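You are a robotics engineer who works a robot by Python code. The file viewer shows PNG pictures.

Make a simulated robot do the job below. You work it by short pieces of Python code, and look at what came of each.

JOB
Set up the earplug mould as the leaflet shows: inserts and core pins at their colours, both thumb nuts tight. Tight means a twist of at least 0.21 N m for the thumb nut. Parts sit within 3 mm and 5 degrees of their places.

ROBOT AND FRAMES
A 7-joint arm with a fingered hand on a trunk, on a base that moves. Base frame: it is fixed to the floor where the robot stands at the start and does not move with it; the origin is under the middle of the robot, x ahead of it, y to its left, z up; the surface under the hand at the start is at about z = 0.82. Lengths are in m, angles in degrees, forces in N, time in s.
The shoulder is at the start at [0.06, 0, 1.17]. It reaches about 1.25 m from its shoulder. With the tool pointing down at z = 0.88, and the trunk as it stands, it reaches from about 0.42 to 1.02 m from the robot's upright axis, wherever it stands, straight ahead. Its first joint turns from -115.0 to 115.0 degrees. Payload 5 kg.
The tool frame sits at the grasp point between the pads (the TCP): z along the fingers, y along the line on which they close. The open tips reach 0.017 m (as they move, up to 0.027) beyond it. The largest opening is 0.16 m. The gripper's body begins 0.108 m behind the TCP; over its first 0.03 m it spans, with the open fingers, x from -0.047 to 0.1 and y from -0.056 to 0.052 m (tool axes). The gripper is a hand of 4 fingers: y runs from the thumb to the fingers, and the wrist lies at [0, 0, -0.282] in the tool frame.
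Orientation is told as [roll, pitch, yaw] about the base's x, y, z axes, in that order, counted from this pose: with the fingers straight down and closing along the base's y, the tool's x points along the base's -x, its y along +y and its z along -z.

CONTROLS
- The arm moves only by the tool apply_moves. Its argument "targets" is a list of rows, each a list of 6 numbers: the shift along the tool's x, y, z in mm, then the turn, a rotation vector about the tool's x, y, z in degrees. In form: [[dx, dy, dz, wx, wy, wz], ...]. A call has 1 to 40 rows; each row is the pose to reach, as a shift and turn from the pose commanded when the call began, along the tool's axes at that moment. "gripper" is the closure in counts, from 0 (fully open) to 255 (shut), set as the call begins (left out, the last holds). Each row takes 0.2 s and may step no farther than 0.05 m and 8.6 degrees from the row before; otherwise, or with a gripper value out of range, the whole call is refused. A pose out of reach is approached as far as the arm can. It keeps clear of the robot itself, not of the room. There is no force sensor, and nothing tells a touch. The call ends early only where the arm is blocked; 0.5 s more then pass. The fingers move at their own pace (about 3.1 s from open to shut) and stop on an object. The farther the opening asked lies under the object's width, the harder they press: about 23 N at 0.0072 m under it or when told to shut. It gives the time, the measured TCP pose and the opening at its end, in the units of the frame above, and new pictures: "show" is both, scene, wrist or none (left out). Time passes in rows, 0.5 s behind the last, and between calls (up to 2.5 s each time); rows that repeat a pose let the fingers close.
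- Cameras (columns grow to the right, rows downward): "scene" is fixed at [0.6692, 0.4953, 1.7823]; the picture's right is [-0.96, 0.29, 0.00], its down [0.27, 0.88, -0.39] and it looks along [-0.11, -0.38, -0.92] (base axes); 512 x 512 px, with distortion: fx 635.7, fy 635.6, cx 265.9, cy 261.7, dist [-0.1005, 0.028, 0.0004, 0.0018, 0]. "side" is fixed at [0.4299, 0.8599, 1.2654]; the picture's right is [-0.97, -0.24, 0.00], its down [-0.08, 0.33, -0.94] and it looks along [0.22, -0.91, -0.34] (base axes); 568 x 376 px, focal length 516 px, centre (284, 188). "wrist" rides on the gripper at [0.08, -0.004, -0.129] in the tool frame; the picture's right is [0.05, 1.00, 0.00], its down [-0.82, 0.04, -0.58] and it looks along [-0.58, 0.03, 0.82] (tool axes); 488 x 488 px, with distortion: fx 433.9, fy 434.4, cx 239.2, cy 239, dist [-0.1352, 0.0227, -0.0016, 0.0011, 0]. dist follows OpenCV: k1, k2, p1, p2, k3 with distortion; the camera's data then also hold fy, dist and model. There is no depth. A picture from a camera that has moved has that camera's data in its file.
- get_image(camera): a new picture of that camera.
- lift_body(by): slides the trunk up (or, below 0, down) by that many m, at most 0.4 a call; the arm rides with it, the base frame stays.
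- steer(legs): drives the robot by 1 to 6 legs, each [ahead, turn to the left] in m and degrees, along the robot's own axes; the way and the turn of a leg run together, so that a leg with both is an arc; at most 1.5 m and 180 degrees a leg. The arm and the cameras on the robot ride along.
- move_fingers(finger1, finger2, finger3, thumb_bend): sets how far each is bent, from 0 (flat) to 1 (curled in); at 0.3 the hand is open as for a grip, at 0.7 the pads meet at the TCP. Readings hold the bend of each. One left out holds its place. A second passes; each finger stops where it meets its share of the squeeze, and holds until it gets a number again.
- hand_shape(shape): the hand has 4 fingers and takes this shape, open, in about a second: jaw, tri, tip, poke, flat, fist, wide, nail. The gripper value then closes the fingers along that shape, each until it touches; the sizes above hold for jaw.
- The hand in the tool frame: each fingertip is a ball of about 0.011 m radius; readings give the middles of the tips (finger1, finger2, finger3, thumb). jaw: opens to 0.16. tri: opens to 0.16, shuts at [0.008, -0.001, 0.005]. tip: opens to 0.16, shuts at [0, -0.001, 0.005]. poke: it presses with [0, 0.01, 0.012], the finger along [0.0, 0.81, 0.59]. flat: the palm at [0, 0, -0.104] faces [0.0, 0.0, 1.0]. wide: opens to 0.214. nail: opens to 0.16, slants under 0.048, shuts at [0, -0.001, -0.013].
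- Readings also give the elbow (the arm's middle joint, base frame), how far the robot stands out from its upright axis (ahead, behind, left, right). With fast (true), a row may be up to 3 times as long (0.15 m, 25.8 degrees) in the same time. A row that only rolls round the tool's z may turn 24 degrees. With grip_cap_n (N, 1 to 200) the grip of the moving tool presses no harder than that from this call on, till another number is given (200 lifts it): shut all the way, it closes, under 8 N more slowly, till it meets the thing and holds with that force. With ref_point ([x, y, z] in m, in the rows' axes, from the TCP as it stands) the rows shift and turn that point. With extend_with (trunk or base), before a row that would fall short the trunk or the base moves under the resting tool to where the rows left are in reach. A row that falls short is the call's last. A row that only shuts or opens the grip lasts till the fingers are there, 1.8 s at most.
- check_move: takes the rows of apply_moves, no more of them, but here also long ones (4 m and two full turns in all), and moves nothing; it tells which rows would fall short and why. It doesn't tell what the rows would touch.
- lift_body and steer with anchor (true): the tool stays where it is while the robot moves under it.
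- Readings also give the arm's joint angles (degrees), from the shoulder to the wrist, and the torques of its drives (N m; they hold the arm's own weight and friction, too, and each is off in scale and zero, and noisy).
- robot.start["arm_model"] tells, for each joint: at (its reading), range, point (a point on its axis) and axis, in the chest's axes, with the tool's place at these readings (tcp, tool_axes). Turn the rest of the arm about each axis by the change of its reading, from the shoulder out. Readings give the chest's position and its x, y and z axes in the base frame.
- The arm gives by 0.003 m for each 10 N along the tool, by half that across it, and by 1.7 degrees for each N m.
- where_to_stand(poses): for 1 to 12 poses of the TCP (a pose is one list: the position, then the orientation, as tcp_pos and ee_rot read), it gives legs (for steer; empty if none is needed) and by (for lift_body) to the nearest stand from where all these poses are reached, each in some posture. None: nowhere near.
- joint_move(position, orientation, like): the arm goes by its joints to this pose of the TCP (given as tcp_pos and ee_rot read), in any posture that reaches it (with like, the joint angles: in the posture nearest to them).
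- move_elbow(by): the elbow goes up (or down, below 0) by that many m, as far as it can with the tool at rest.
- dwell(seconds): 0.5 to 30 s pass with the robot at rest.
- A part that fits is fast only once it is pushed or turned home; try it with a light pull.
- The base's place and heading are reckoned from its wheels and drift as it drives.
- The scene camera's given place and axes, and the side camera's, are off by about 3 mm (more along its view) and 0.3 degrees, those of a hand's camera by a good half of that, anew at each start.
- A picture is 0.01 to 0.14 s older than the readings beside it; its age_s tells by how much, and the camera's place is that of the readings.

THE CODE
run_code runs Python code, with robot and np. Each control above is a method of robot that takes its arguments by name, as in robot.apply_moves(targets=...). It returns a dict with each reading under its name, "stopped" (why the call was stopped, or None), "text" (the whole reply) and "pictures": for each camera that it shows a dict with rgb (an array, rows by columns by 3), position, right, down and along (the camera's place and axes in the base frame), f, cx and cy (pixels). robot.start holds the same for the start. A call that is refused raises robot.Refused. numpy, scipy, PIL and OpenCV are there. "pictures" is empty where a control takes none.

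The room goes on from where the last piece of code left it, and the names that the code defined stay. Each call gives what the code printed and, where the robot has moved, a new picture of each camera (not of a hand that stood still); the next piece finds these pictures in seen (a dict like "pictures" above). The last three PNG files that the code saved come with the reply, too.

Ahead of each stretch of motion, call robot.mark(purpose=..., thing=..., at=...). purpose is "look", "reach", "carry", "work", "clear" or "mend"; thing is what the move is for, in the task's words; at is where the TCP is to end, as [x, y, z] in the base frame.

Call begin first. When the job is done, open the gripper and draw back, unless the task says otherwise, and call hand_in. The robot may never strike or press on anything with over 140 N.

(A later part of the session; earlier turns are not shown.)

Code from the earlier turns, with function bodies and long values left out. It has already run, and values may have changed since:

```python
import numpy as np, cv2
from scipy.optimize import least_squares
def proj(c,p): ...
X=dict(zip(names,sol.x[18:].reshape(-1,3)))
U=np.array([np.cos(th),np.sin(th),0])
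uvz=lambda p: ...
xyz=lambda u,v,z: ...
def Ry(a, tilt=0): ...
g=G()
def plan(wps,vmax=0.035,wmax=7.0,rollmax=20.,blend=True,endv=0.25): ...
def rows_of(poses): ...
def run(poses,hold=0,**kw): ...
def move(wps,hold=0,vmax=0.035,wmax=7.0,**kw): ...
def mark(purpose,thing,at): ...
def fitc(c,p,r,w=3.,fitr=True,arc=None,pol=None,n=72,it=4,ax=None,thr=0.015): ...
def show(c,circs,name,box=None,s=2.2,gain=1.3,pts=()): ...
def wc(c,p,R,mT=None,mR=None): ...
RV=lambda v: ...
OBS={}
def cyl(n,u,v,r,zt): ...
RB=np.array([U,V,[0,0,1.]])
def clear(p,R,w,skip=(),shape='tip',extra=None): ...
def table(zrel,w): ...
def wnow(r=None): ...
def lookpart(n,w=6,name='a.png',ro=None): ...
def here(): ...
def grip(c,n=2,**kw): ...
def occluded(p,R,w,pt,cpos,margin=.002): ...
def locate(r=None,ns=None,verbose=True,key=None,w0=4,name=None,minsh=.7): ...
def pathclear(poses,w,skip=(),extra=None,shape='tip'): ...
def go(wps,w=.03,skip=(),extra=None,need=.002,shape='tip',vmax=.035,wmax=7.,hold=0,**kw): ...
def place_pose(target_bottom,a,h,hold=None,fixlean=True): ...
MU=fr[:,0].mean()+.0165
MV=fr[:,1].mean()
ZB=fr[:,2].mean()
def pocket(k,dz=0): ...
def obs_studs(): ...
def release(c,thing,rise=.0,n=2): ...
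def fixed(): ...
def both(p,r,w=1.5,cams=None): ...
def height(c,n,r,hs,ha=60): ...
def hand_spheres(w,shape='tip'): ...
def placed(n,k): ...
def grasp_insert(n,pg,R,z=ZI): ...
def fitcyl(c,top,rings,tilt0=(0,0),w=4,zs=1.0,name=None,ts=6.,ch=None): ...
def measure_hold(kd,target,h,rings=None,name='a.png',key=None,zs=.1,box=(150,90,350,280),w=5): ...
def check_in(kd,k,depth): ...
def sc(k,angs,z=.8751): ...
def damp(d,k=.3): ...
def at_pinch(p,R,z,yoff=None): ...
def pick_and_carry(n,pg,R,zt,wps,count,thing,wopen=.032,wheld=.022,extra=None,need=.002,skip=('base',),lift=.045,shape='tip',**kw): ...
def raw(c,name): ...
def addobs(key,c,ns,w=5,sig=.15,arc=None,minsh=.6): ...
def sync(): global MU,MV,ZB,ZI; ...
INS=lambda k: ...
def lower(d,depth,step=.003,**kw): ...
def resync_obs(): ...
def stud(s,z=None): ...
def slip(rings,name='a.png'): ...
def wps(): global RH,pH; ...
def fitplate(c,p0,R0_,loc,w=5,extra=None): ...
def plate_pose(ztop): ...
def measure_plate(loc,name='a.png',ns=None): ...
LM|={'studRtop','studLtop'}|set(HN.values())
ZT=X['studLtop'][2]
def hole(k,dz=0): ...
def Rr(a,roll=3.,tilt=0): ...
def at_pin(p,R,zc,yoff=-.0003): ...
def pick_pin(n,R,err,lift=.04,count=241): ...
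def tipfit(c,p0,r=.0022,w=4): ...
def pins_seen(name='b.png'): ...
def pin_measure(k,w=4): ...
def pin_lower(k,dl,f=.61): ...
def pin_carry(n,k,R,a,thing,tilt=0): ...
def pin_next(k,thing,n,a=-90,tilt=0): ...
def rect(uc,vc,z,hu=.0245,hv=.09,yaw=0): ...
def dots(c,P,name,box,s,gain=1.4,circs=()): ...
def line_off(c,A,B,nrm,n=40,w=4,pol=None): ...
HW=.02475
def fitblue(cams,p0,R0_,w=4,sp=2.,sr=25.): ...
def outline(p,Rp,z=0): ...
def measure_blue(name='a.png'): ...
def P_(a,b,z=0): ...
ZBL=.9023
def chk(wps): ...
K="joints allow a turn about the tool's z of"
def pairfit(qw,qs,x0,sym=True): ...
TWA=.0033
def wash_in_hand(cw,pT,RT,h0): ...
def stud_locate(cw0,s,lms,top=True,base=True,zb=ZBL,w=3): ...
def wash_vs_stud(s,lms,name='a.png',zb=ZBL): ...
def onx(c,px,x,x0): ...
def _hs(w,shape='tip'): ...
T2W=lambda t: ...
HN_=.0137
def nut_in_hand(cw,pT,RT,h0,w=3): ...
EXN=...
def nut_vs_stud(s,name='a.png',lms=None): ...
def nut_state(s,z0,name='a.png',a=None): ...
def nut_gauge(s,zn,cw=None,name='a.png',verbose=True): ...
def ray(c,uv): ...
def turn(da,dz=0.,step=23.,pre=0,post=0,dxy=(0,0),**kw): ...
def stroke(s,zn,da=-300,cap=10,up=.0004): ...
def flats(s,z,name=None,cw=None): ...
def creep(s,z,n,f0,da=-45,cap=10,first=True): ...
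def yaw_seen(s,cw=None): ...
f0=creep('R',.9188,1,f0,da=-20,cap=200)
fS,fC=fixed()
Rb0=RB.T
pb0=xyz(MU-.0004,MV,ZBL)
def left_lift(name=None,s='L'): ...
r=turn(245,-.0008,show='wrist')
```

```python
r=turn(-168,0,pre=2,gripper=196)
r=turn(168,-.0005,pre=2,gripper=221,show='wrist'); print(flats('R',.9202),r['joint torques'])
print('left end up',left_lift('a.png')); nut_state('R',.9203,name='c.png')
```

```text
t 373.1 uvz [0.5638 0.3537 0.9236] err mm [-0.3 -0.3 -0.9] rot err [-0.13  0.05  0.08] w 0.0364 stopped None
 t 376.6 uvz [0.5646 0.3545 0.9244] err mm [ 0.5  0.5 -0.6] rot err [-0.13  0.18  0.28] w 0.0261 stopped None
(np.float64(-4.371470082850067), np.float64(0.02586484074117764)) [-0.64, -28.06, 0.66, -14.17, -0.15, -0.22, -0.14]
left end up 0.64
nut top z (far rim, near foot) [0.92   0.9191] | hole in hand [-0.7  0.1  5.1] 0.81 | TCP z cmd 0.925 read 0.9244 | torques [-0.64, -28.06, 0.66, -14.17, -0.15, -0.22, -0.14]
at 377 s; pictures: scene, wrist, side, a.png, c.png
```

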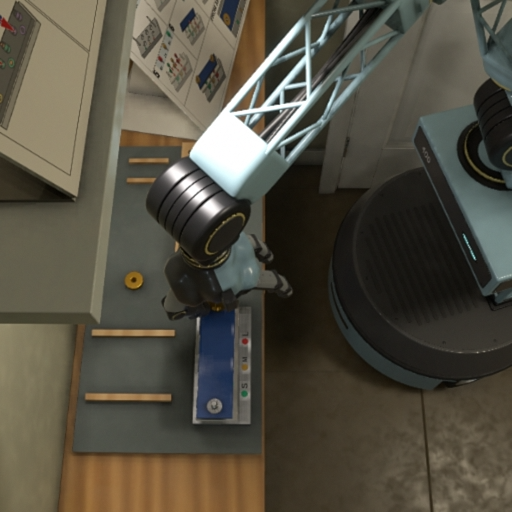

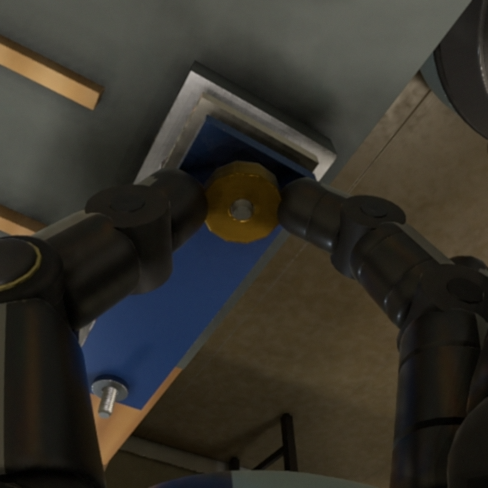

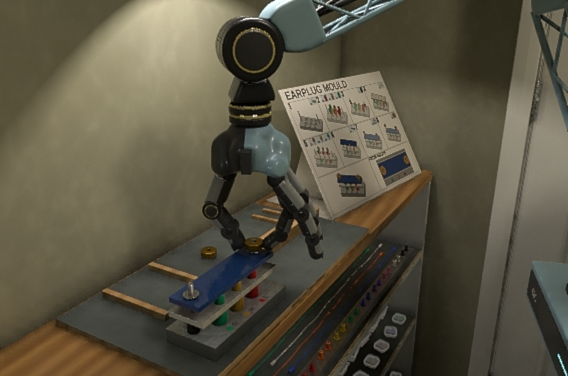

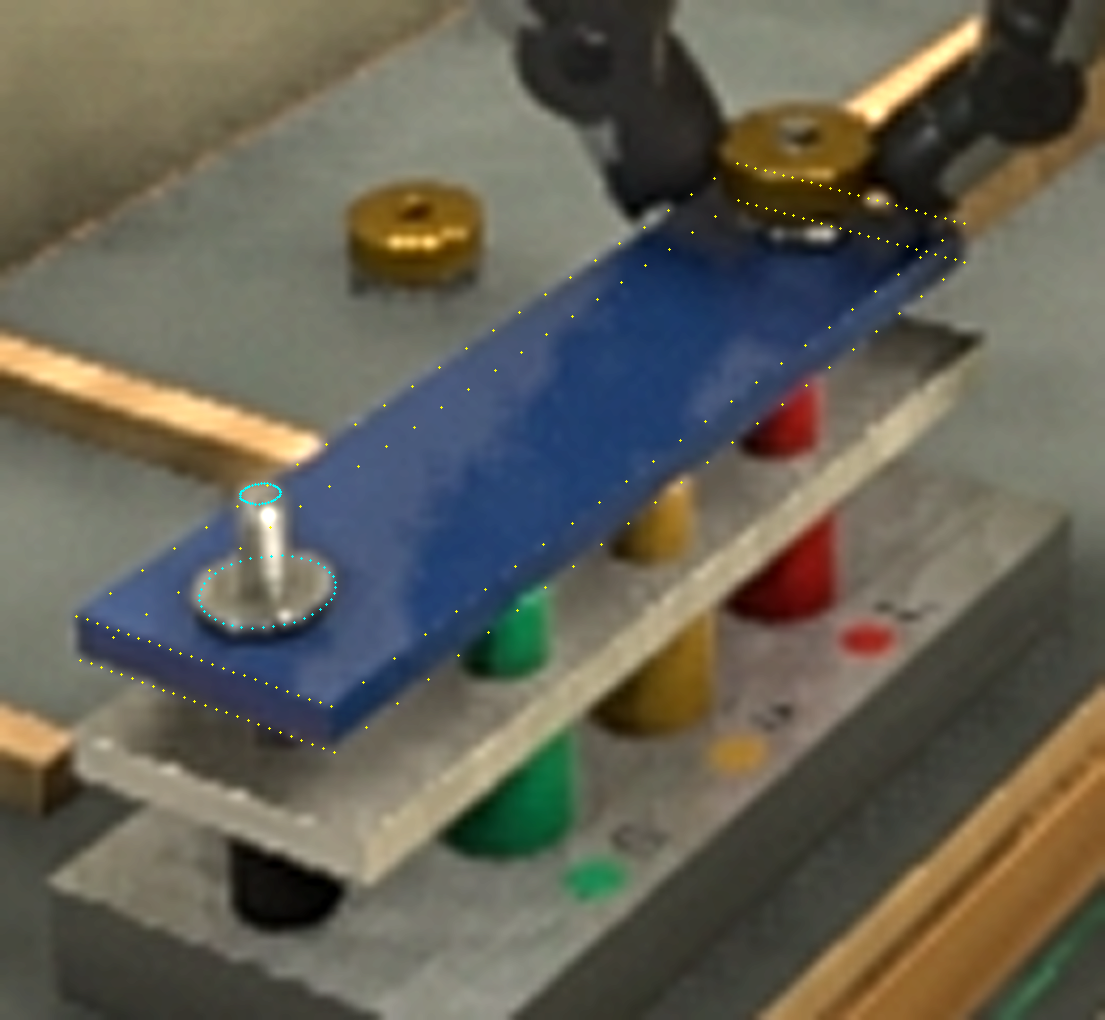

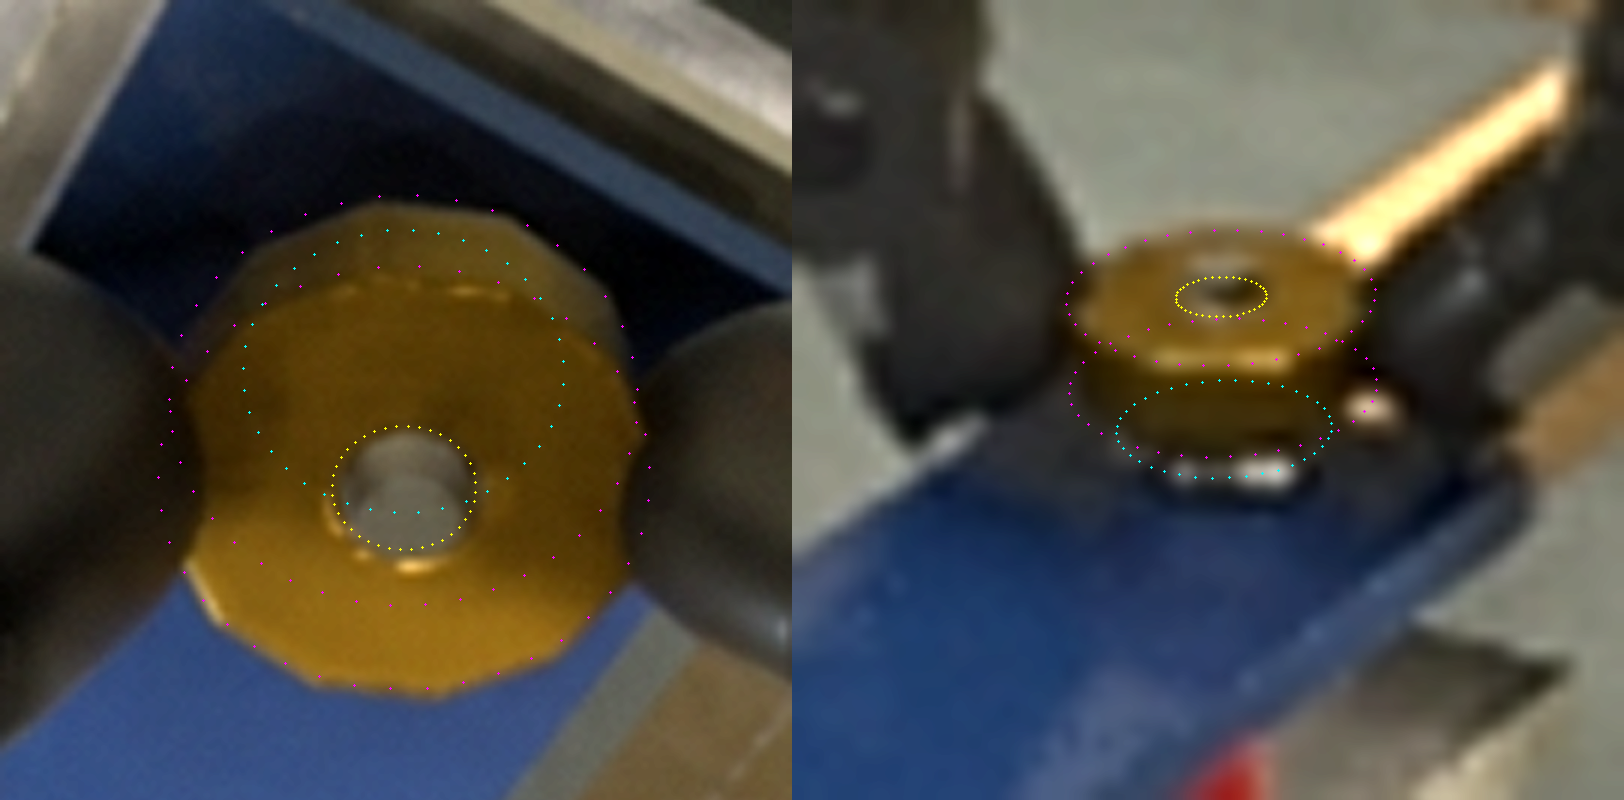

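```python
cyl('nutR',MU,MV-.074,.015,.9203); cyl('washL',MU,MV+.074,.0105,.9058); LM.discard('studRtop')
RN2=Ry(12); pN=np.r_[X['nutB'][:2],.8478]; g.droop=False
print([(a_,np.round(clear(pN,Ry(a_),.044,('nutB',))[0]*1e3,1),clear(pN,Ry(a_),.044,('nutB',))[1]) for a_ in(0,6,12,18,24)])
mark('clear','thumb nut',g.p+[0,0,.024])
run([here()]*2,gripper=187)
mark('reach','thumb nut',pN)
r=go([(g.p+[0,0,.025],Ry(112),.014),(xyz(.60,.335,.945),Ry(85)),(xyz(.675,.302,.925),Ry(35)),(xyz(.70,.293,.90),RN2),(pN+[0,0,.026],RN2,.016)],w=.042,skip=('nutB','blue','white','base'),wmax=8.3,hold=1,show='wrist')
print(r['fingertips'])
pT,RT,cw=locate(); g.true=(pT,RT)
pi,po,ri,ro=nut_in_hand(cw,pT,RT,RT.T@(X['nutB']-pT))
show(cw,g.out+[(po,ro)],'a.png',(130,90,370,280),4,2.); print('left end',left_lift())
```

```text
[(0, np.float64(9.1), 'bars'), (6, np.float64(9.1), 'bars'), (12, np.float64(9.1), 'bars'), (18, np.float64(9.1), 'bars'), (24, np.float64(9.1), 'bars')]
 t 378.3 uvz [0.5648 0.3543 0.9241] err mm [ 0.7  0.3 -0.9] rot err [-0.23  0.16 -0.02] w 0.0436 stopped None
clearance 5.5 mm to nutR at row 0 of 17
 t 382.3 uvz [0.7053 0.2906 0.8748] err mm [ 0.2 -0.5  1. ] rot err [0.11 0.09 0.08] w 0.0436 stopped None
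[[0.0295, 0.1248, -0.0159], [-0.0001, 0.0322, 0.0053], [-0.0308, 0.1248, -0.0152], [0.0005, -0.0338, 0.0036]]
located by 1 ['nutB'] rms px 0.03 true-cmd mm [ 0.3  -0.67  0.54] rot [0.05 0.04 0.04]
nut hole [ 0.13  0.71 32.33] 4.3 1.0 rim [ 0.11  0.6  32.33] 14.79 0.96
left end 0.65
at 382 s; pictures: scene, wrist, side, a.png
```

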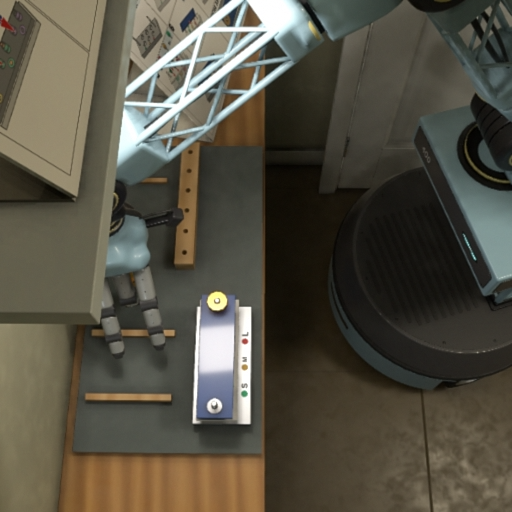

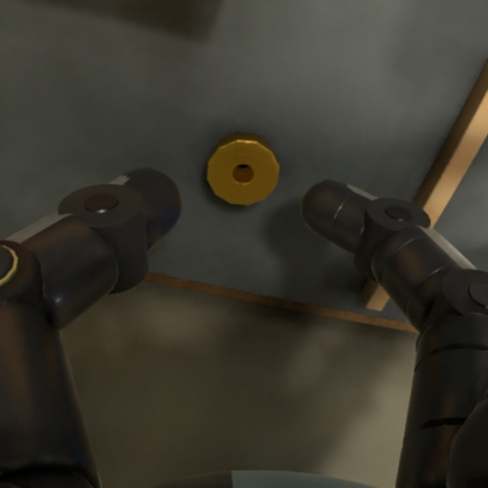

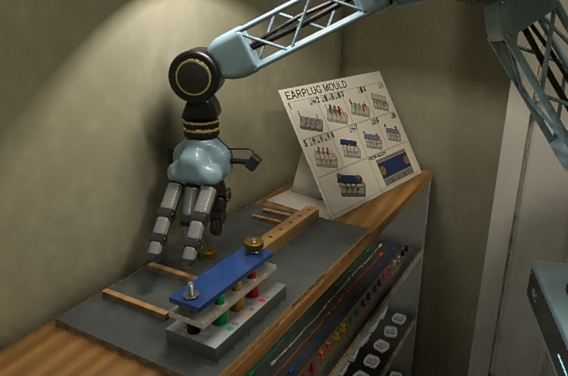

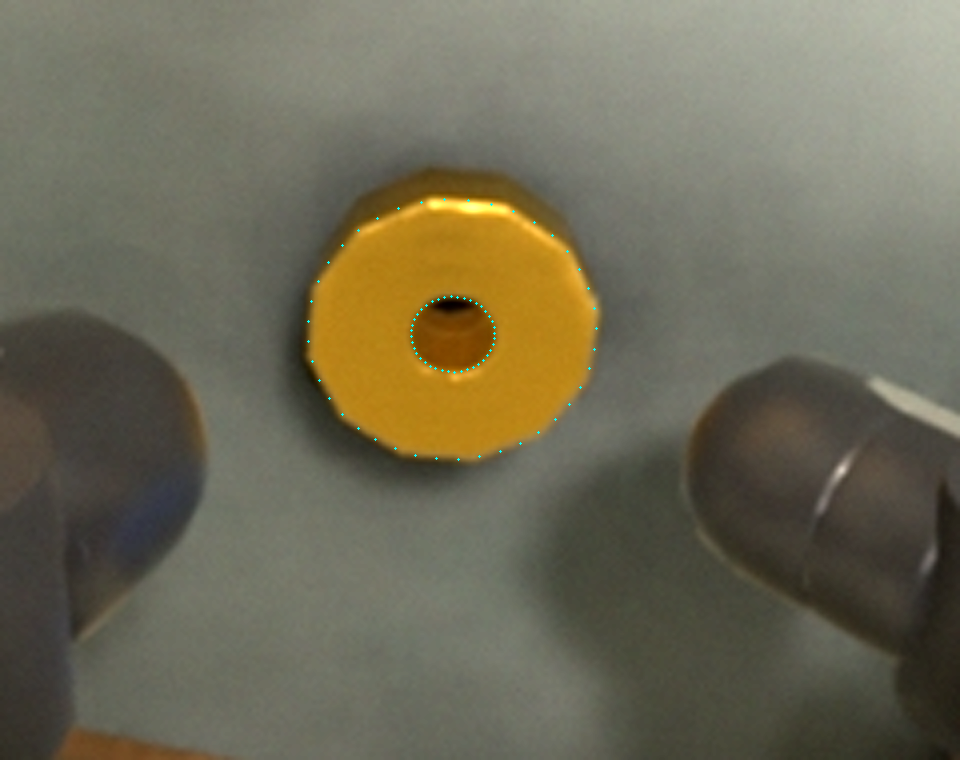

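```python
pG=pN-xyz(.0002,-.0004,.0002)
r=move([(pG+[0,0,.005],RN2,.009),(pG,RN2,.003)],show='wrist')
pT,RT,cw=locate(); h0=RT.T@(X['nutB']-pT); print('nut in tool',np.round(h0*1e3,1))
assert np.hypot(*h0[:2])<.0016 and .004<h0[2]<.0072
mark('carry','thumb nut',stud('L',.93))
r=run([here()]*2+[(g.p+[0,0,z],RN2) for z in(.005,.014,.025,.034)],gripper=221,grip_cap_n=200,show='wrist')
LM.discard('nutB'); OBS.pop('nutB',None); print(r['fingertips'])
pT,RT,cw=locate(ns=[]); pi,po,ri,ro=nut_in_hand(cw,pT,RT,h0); g.nh=RT.T@(pi-pT)
show(cw,[(pi,ri),(po,ro),(po-[0,0,.0095],ro)],'a.png',(130,140,370,280),5,2.2);
```

```text
t 383.6 uvz [0.7054 0.2921 0.8471] err mm [ 0.5  0.6 -0.5] rot err [ 0.21  0.08 -0.02] w 0.0436 stopped None
located by 1 ['nutB'] rms px 0.05 true-cmd mm [ 0.94 -0.27  0.01] rot [ 0.1   0.04 -0.01]
nut in tool [0.7 0.  5.6]
 t 385.3 uvz [0.7048 0.2911 0.8808] err mm [-0.1 -0.4 -0.8] rot err [ 0.21  0.08 -0.02] w 0.0272 stopped None
[[0.0297, 0.0993, 0.0026], [0.0009, 0.0209, 0.0054], [-0.0301, 0.1005, 0.002], [0.001, -0.0254, 0.0031]]
no landmarks
nut hole [-0.12 -0.78  5.6 ] 4.24 0.99 rim [-0.15 -0.72  5.6 ] 14.74 0.76
at 385 s; pictures: scene, wrist, side, a.png
```

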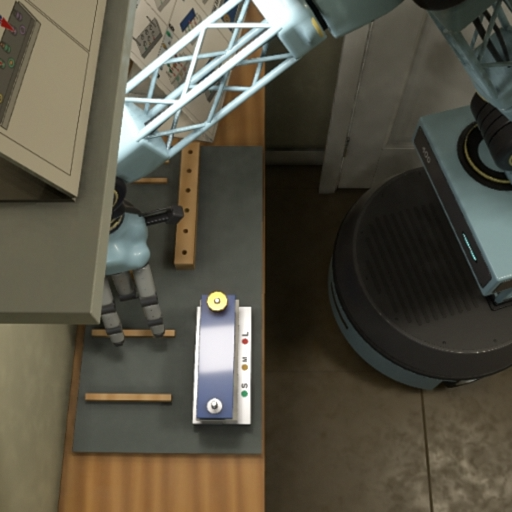

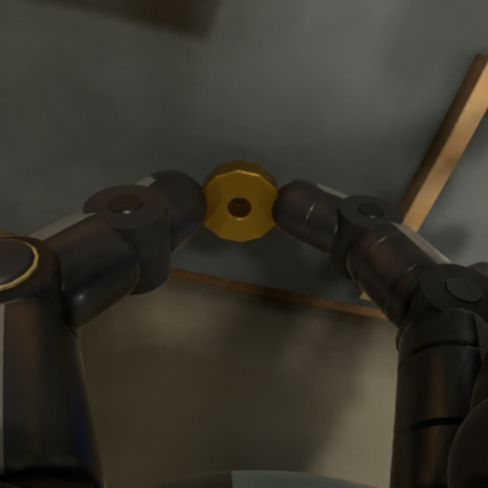

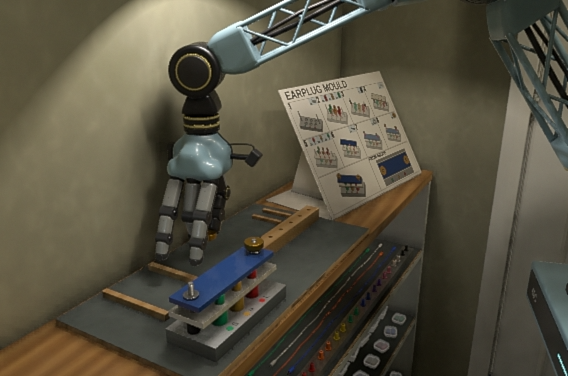

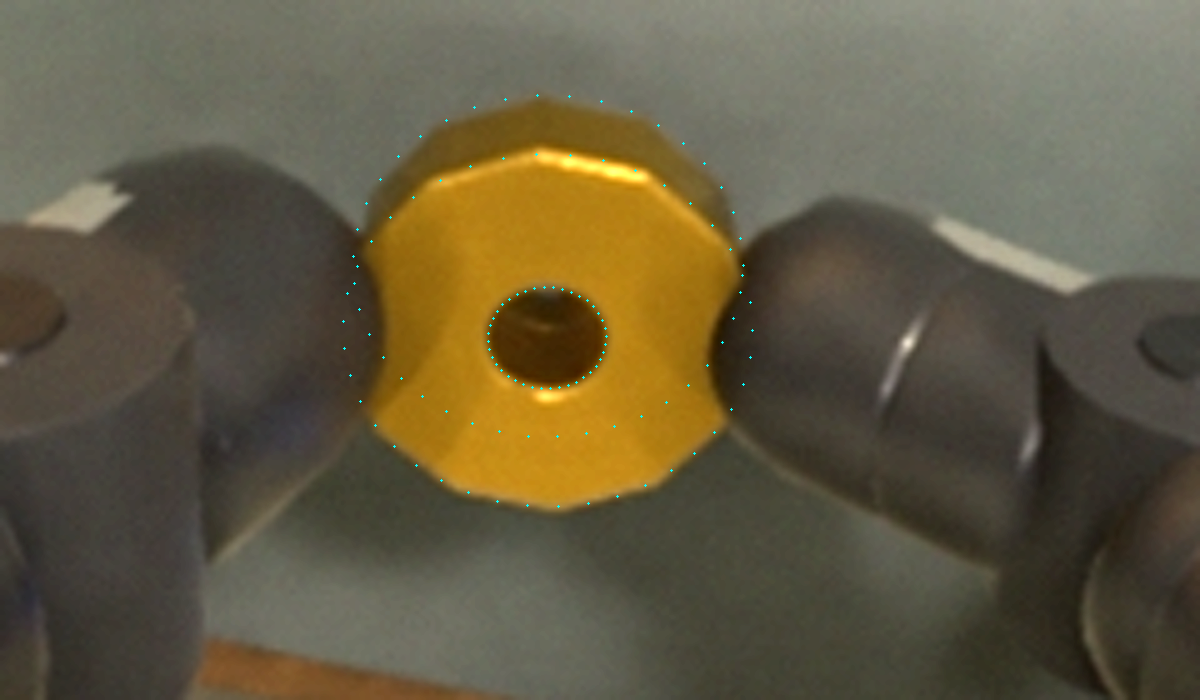

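```python
A0=158; RS=Ry(A0); pH=stud('L',ZT+.004+HN_)-RS@g.nh; print(uvz(pH))
wps=[(xyz(.685,.315,.915),Ry(25),.025),(xyz(.64,.385,.943),Ry(65)),(xyz(.60,.45,.949),Ry(115)),(pH+xyz(.004,-.004,.008),RS),(pH,RS,.007)]
print(robot.check_move(targets=rows_of(plan(wps,wmax=8.3)))['text'][:200])
mark('carry','thumb nut',pH-[0,0,.016]); g.droop=True
r=go(wps,w=.027,extra=EXN,hold=1,show='wrist',wmax=8.3); g.a=A0
print(r['fingertips'],r.get(K),r['joint angles'])
pn=nut_vs_stud('L',lms=['dotG','dotY','dotR'])
```

```text
[0.5642 0.5016 0.946 ]
every row is in reach
fingertips at the last pose, as now bent (base frame): [[0.646, 0.223, 0.944], [0.671, 0.302, 0.941], [0.598, 0.259, 0.944], [0.7, 0.338, 0.943]]
clearance 2.3 mm to studL at row 20 of 21
 t 390.2 uvz [0.5642 0.5005 0.9447] err mm [-0.  -1.1 -1.3] rot err [ 0.09 -0.2  -0.22] w 0.0267 stopped None
[[0.0299, 0.0956, 0.0043], [0.0009, 0.0209, 0.0054], [-0.0302, 0.0941, 0.0032], [0.001, -0.0254, 0.0031]] [360.0, -10.0] [16.6, 46.2, 76.8, 83.7, -44.9, 84.9, -171.5]
no landmarks
nut hole [ 0.3  -0.39  5.6 ] 4.55 0.81 rim [ 0.29 -0.19  5.6 ] 14.16 0.8
nut bottom - stud top [ 0.23 -1.04  3.38]
at 390 s; pictures: scene, wrist, side, a.png
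```

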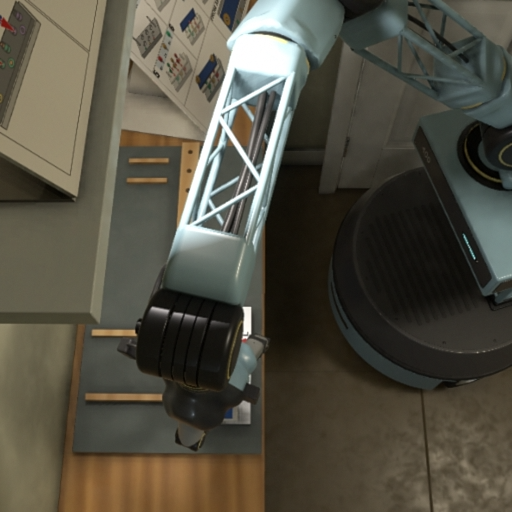

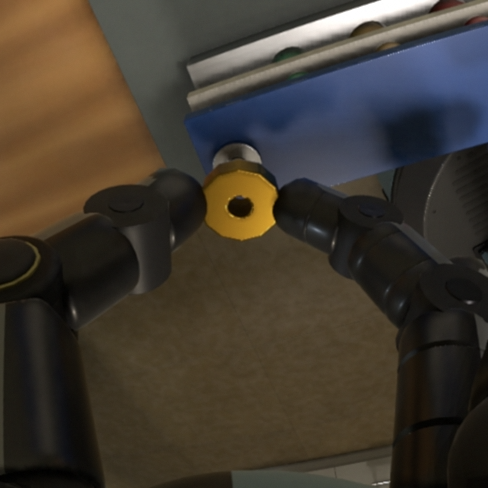

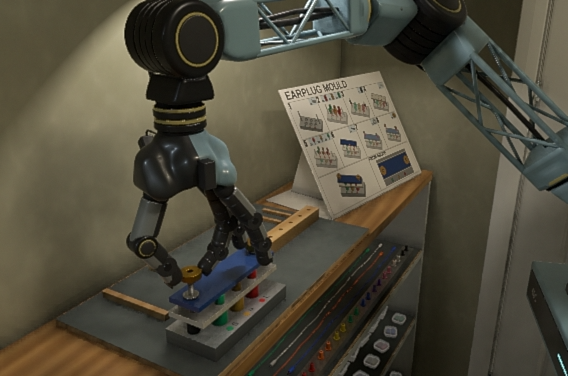

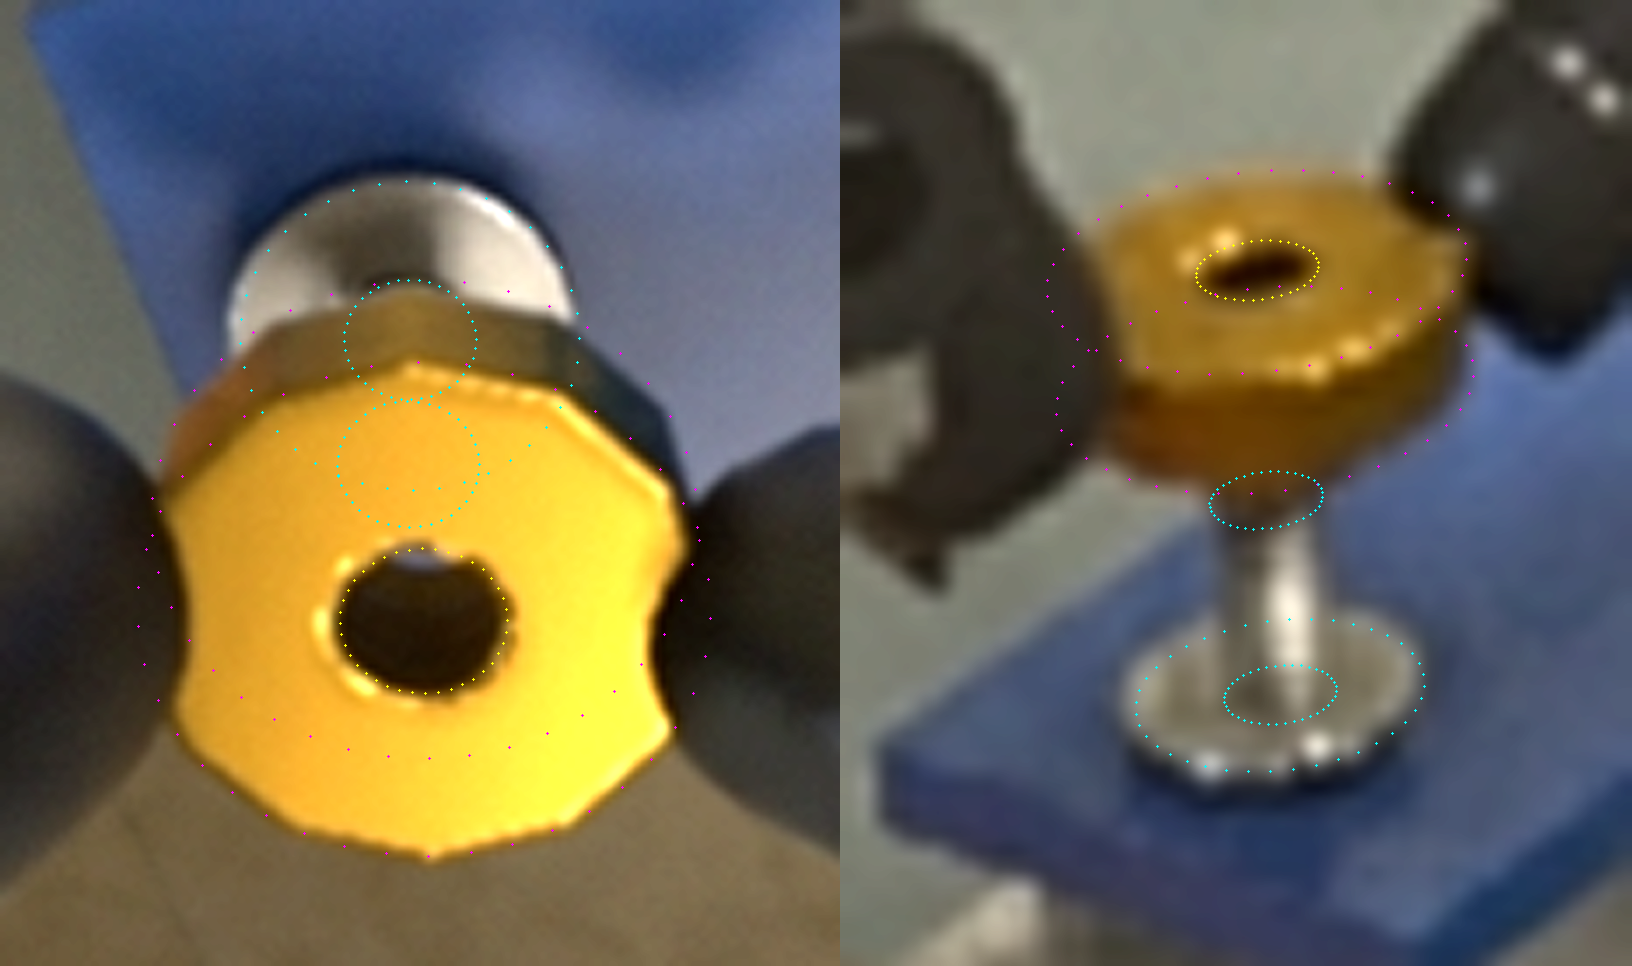

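```python
print('elbow',uvz(np.array(g.last['elbow'])))
cw=wnow(); pi,po,ri,ro=nut_in_hand(cw,g.p,g.R,g.nh); hA=g.R.T@(pi-g.p)
p0=g.p+xyz(-.0002,.00085,0)
r=run([(p0-[0,0,z],RS) for z in(.001,.0024,.0038,.0053,.007)],show='wrist')
cw=wnow(); pi,po,ri,ro=nut_in_hand(cw,g.p,g.R,g.nh); hB=g.R.T@(pi-g.p); print('shift in hand',np.round((hB-hA)*1e3,2),r['joint torques'])
out=nut_state('L',.933)
if np.linalg.norm(hB-hA)<.0007 and out[0]<.9342:
    r=run([(np.r_[p0[:2],z],RS) for z in(.936,.9325,.93,.9279)],show='wrist'); nut_state('L',.9245); print(nut_gauge('L',.9245,name='b.png'))
```

```text
elbow [0.4269 0.0602 1.239 ]
nut hole [ 0.3  -0.41  5.6 ] 4.54 0.78 rim [ 0.29 -0.19  5.6 ] 14.17 0.78
 t 391.7 uvz [0.565  0.5017 0.9385] err mm [ 1.  -0.7 -0.5] rot err [ 0.09 -0.2  -0.32] w 0.0267 stopped None
nut hole [ 0.27 -0.43  5.6 ] 4.49 0.74 rim [ 0.32 -0.15  5.6 ] 14.15 0.76
shift in hand [-0.03 -0.03 -0.  ] [-0.38, -36.24, 9.07, -11.94, -0.27, -0.32, -0.19]
nut top z (far rim, near foot) [0.9327 0.9336] | hole in hand [ 0.3 -0.4  5.6] 0.78 | TCP z cmd 0.939 read 0.9385 | torques [-0.38, -36.24, 9.07, -11.94, -0.27, -0.32, -0.19]
 t 392.8 uvz [0.5646 0.5018 0.9304] err mm [ 0.6 -0.6  2.5] rot err [ 0.17 -0.27 -0.22] w 0.0263 stopped None
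nut top z (far rim, near foot) [0.9249 0.9257] | hole in hand [0.7 0.5 3.9] 0.67 | TCP z cmd 0.9279 read 0.9304 | torques [-0.77, -33.29, 6.81, -9.89, -0.21, -0.4, -0.03]
nut top: by rim 0.9239 (fit 0.04) by hole 0.9245 (r 4.71, 0.85) | flats in hand -11.1 deg | stud r 3.04 1.00 off [ 0.5 -0.4] | t7 -0.03
(np.float64(0.9239345703198798), np.float64(0.9244741387795515), np.float64(-11.072339408598879))
at 393 s; pictures: scene, wrist, side, a.png, b.png
```

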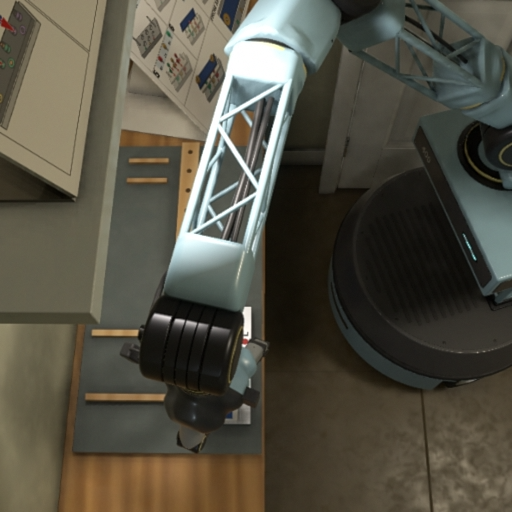

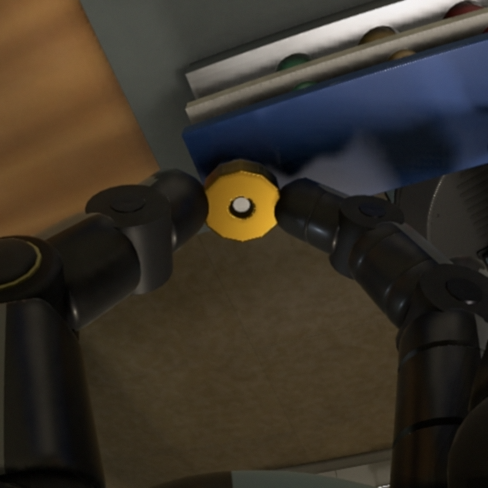

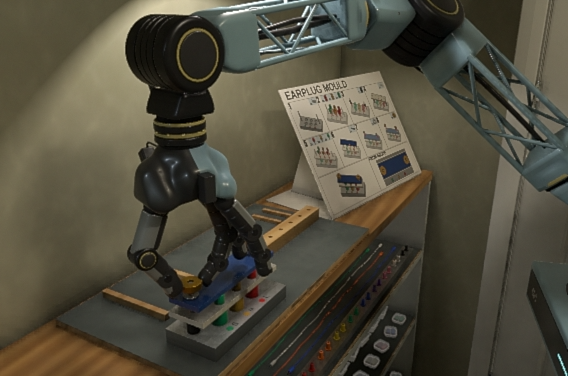

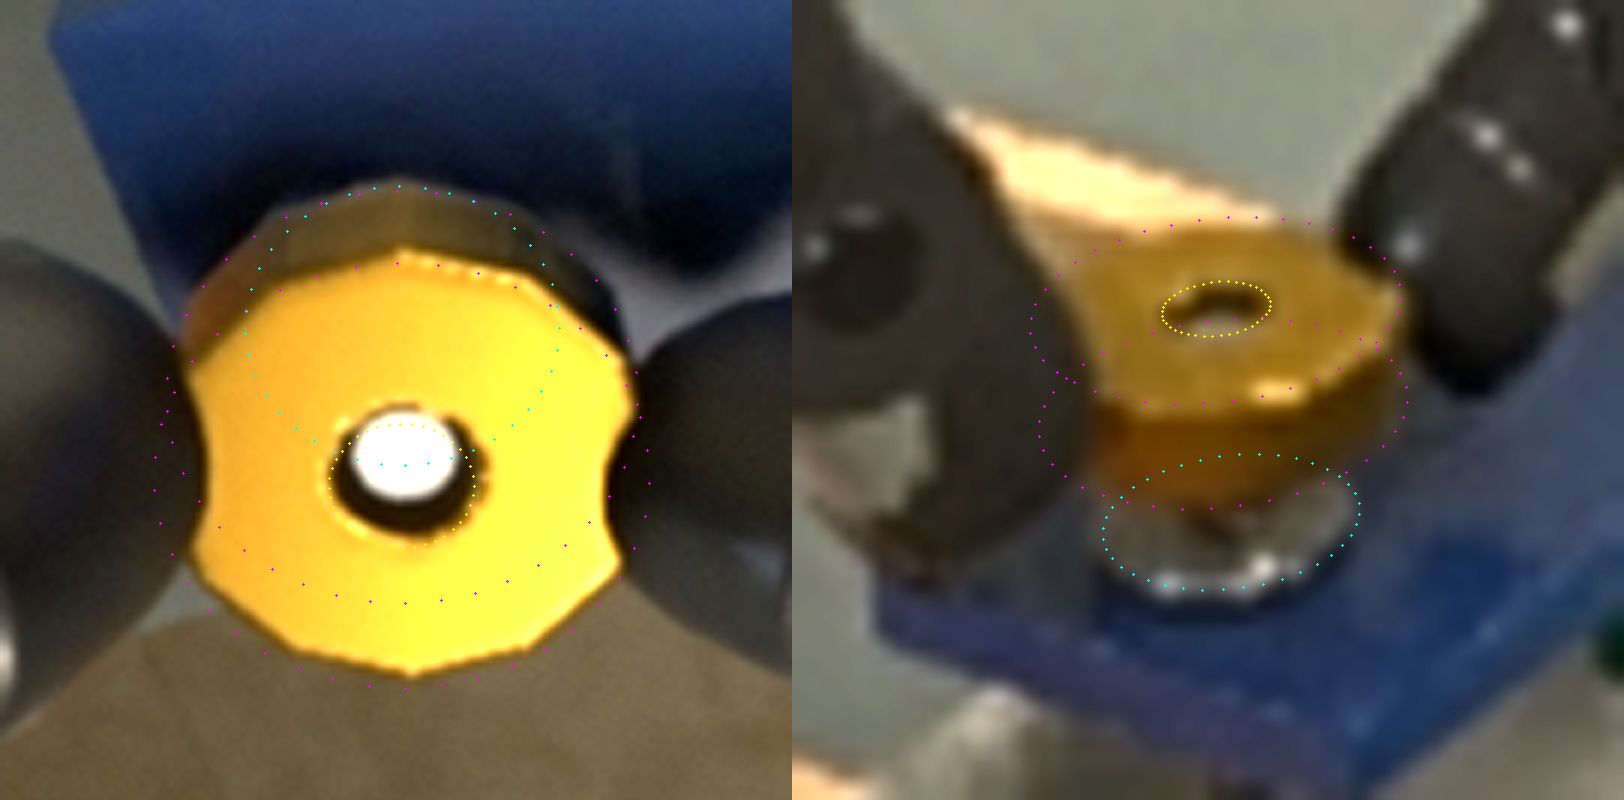

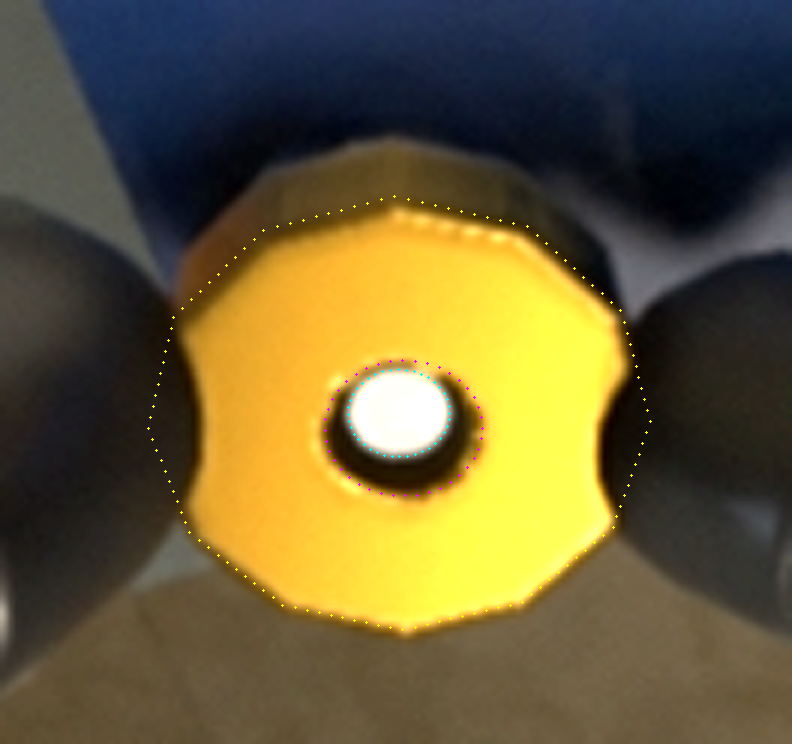

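```python
print(robot.check_move(targets=[[0,0,0,0,0,20.*k] for k in range(1,18)])['text'][:400])
mark('work','thumb nut',g.p-[0,0,.004])
r=turn(-305,0,show='wrist'); g.turned=305
print(r['fingertips'],r.get(K),r['joint angles'],r['joint torques'],uvz(np.array(r['elbow']))); z1=nut_gauge('L',.9235); print(flats('L',.9235))
```

```text
every row is in reach
fingertips at the last pose, as now bent (base frame): [[0.683, 0.22, 0.924], [0.677, 0.299, 0.922], [0.626, 0.24, 0.924], [0.692, 0.342, 0.925]]
 t 396.5 uvz [0.5633 0.5028 0.9289] err mm [-0.7  0.4  1. ] rot err [ 0.06 -0.19 -0.22] w 0.0267 stopped None
[[0.0299, 0.0956, 0.0043], [-0.0002, 0.0221, 0.005], [-0.0302, 0.0941, 0.0032], [-0.0005, -0.0241, 0.0028]] [60.0, -320.0] [-18.8, 25.9, 11.6, 84.9, -5.4, 69.6, 105.0] [-1.74, -34.9, 0.1, -14.13, -0.16, -0.48, -0.07] [0.2636 0.1732 1.3289]
nut top: by rim 0.9232 (fit 0.10) by hole 0.9238 (r 4.51, 0.96) | flats in hand -13.5 deg | stud r 3.09 1.00 off [-0.2  0.6] | t7 -0.07
(np.float64(-11.735224782638852), np.float64(0.03008523524437607))
at 396 s; pictures: scene, wrist, side, a.png
```

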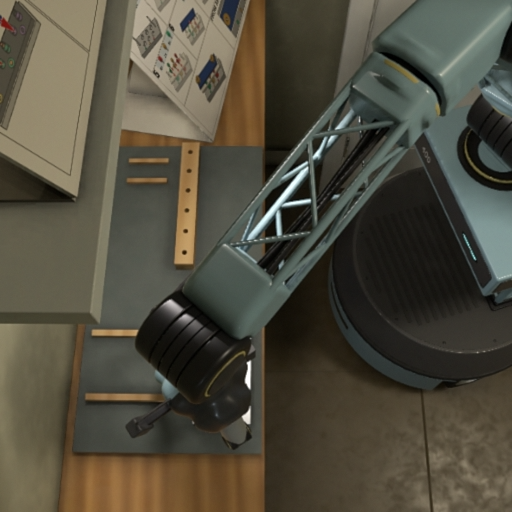

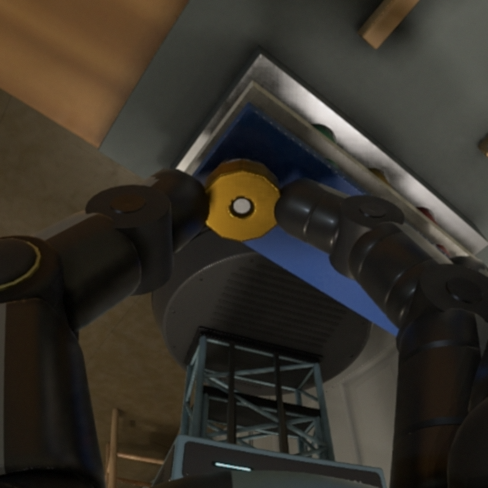

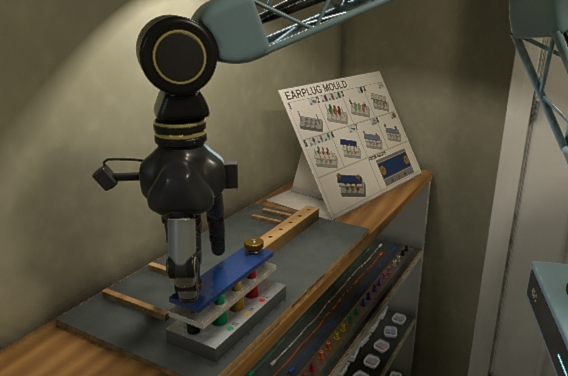

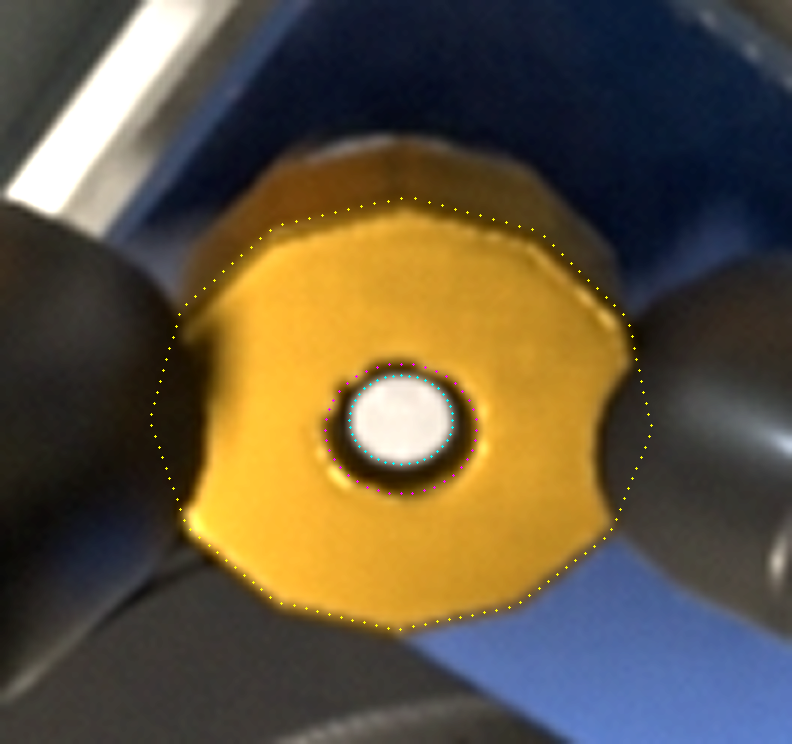

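```python
zn=.9237; ph=-12
for i,dzb in enumerate((.0014,0,-.0003)):
    back=round(111-g.a+((ph-(111-g.a))+15)%30-15)
    r=turn(back,dzb,pre=2,gripper=196)
    r=turn(-300,.00104,pre=2,gripper=221,grip_cap_n=14,show='wrist'); zn-=.00104
    ph,e1=flats('L',zn); g.turned+=300-ph
    nut_gauge('L',zn); print('a',g.a,'flats',round(ph,1),'turned',round(g.turned),'left end',left_lift(),'zcmd',round(g.p[2],4),r['joint torques'])
    if abs(ph)>10 or r['stopped']: break
```

```text
t 401.0 uvz [0.5644 0.5025 0.9283] err mm [0.4 0.  1.8] rot err [0.1  0.01 0.38] w 0.0366 stopped None
 t 405.7 uvz [0.5641 0.5037 0.9258] err mm [0.1 1.3 0.3] rot err [ 0.04  0.09 -0.12] w 0.0262 stopped None
nut top: by rim 0.9223 (fit 0.04) by hole 0.9229 (r 4.69, 0.75) | flats in hand 7.1 deg | stud r 3.17 1.00 off [-0.8  0.4] | t7 -0.13
a -189 flats 6.6 turned 598 left end 0.6 zcmd 0.9255 [-1.27, -36.46, -1.64, -15.19, -0.14, -0.56, -0.13]
 t 410.7 uvz [0.5642 0.5032 0.9256] err mm [0.2 0.8 0.1] rot err [ 0.33 -0.14  0.48] w 0.0375 stopped None
 t 415.6 uvz [0.564  0.502  0.9234] err mm [ 0.  -0.4 -1. ] rot err [ 0.22  0.03 -0.02] w 0.0257 stopped None
nut top: by rim 0.9213 (fit 0.07) by hole 0.9217 (r 4.81, 0.84) | flats in hand 4.4 deg | stud r 3.12 1.00 off [-0.5 -0.2] | t7 -0.17
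a -182 flats 4.4 turned 894 left end 0.31 zcmd 0.9244 [0.5, -36.75, -1.06, -14.61, -0.11, -0.39, -0.17]
 t 420.6 uvz [0.5634 0.5032 0.9254] err mm [-0.6  0.8  0.7] rot err [ 0.03 -0.1   0.28] w 0.0361 stopped None
 t 425.4 uvz [0.5651 0.5012 0.9226] err mm [ 1.1 -1.2 -1.1] rot err [ 0.15  0.17 -0.12] w 0.0249 stopped None
nut top: by rim 0.9202 (fit 0.05) by hole 0.9214 (r 4.71, 0.75) | flats in hand -1.4 deg | stud r 3.07 1.00 off [ 0.4 -0.5] | t7 -0.12
a -178 flats -1.6 turned 1196 left end 0.21 zcmd 0.9237 [-0.1, -37.12, -1.42, -15.69, -0.11, -0.5, -0.12]
at 425 s; pictures: scene, wrist, side, a.png
```

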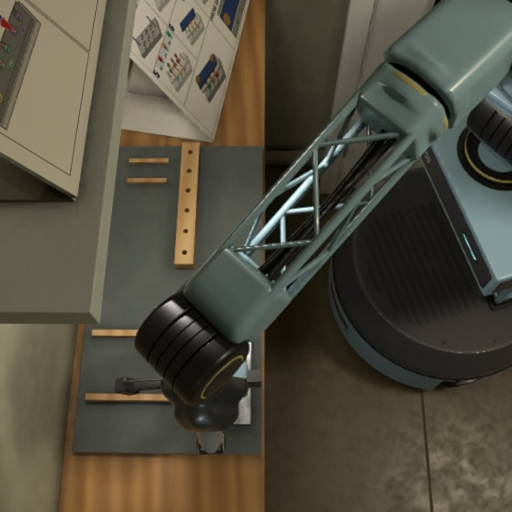

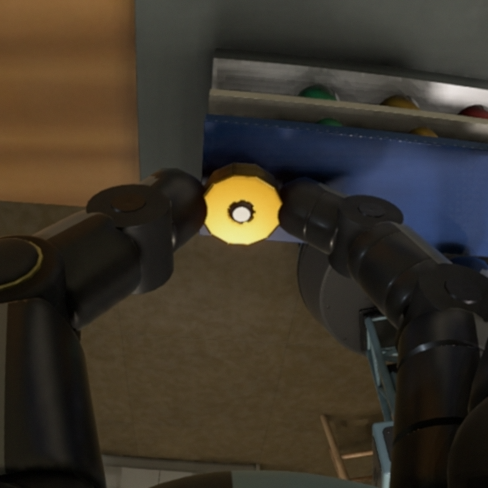

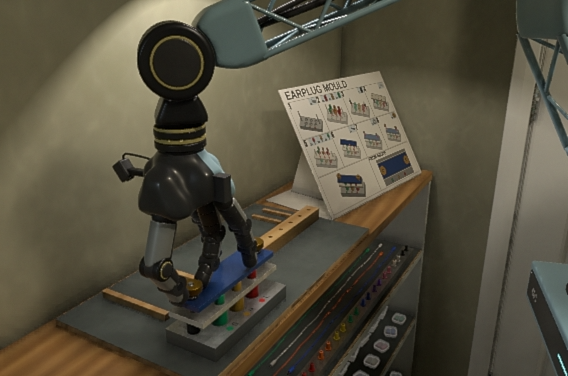

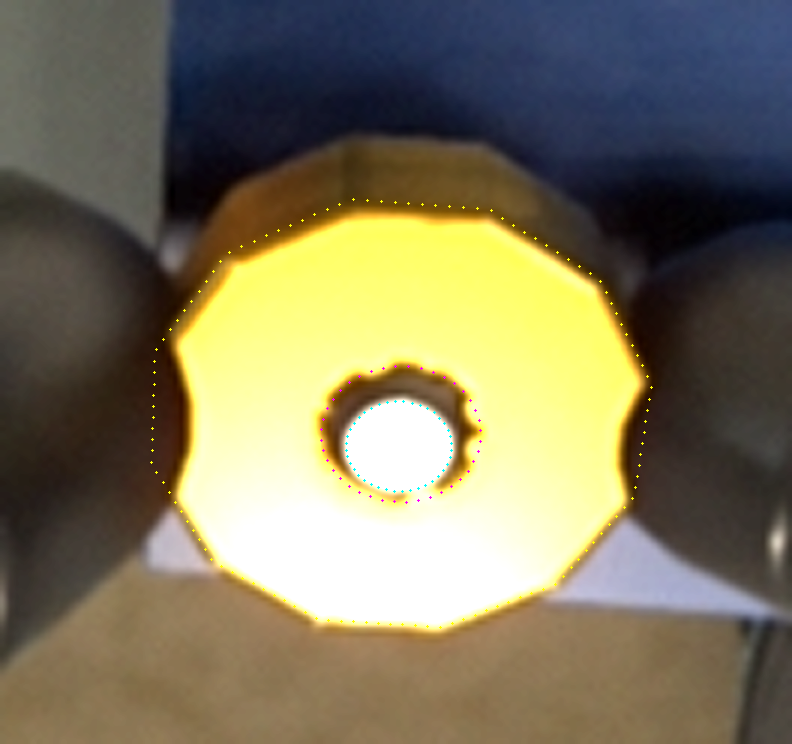

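```python
def base_seen():
    fS,fC=fixed(); out=[]
    for n in('dotR','dotG'):
        for nm,cc in(('sc',fC),('sd',fS)):
            pp,rr,e,sh=fitc(cc,X[n],.0048,w=2); 
            if sh>.8 and abs(rr-.0048)<.0008: out.append((n,nm,np.round(uvz(pp-X[n])[:2]*1e3,1).tolist()))
    return out
def tighten(s,steps,f0,pre=0,z=.9199,stoplag=7):
    for i,da in enumerate(steps):
        r=turn(-da,0,pre=pre if i==0 else 0,gripper=232,grip_cap_n=200,show='wrist')
        f1,e1=flats(s,z,'a.png'); t7=r['joint torques'][6]; lag=(f1-f0+5)%30-5
        print('   a',g.a,'step',da,'flats',round(f1,1),round(e1,2),'lag',round(lag,1),'t7',t7,r['fingertips'][1],r['fingertips'][3],'left end',left_lift(),base_seen()); f0=f1
        if t7>.1 or lag>stoplag or r['stopped']: break
    return f0
r=turn(298,0,pre=2,gripper=196,show='wrist'); f0=flats('L',.9206)[0]; print(f0,base_seen())
f0=tighten('L',[135,22,22,22,22,22,22],f0,pre=2)
```

```text
t 430.4 uvz [0.5652 0.5025 0.9256] err mm [1.1 0.  1.9] rot err [ 0.22 -0.05  0.18] w 0.0379 stopped None
0.8724359733268443 [('dotR', 'sd', [-0.1, 0.4]), ('dotG', 'sd', [-0.0, 0.3])]
 t 433.5 uvz [0.565  0.5021 0.9227] err mm [ 1.  -0.3 -1. ] rot err [-0.08  0.05 -0.22] w 0.0263 stopped None
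   a -15 step 135 flats 9.6 0.06 lag 8.7 t7 -0.18 [0.0006, 0.0221, 0.0052] [0.0002, -0.0241, 0.0025] left end 0.72 [('dotR', 'sd', [-0.5, -0.3]), ('dotG', 'sd', [-0.7, -0.2])]
at 434 s; pictures: scene, wrist, side, a.png
```

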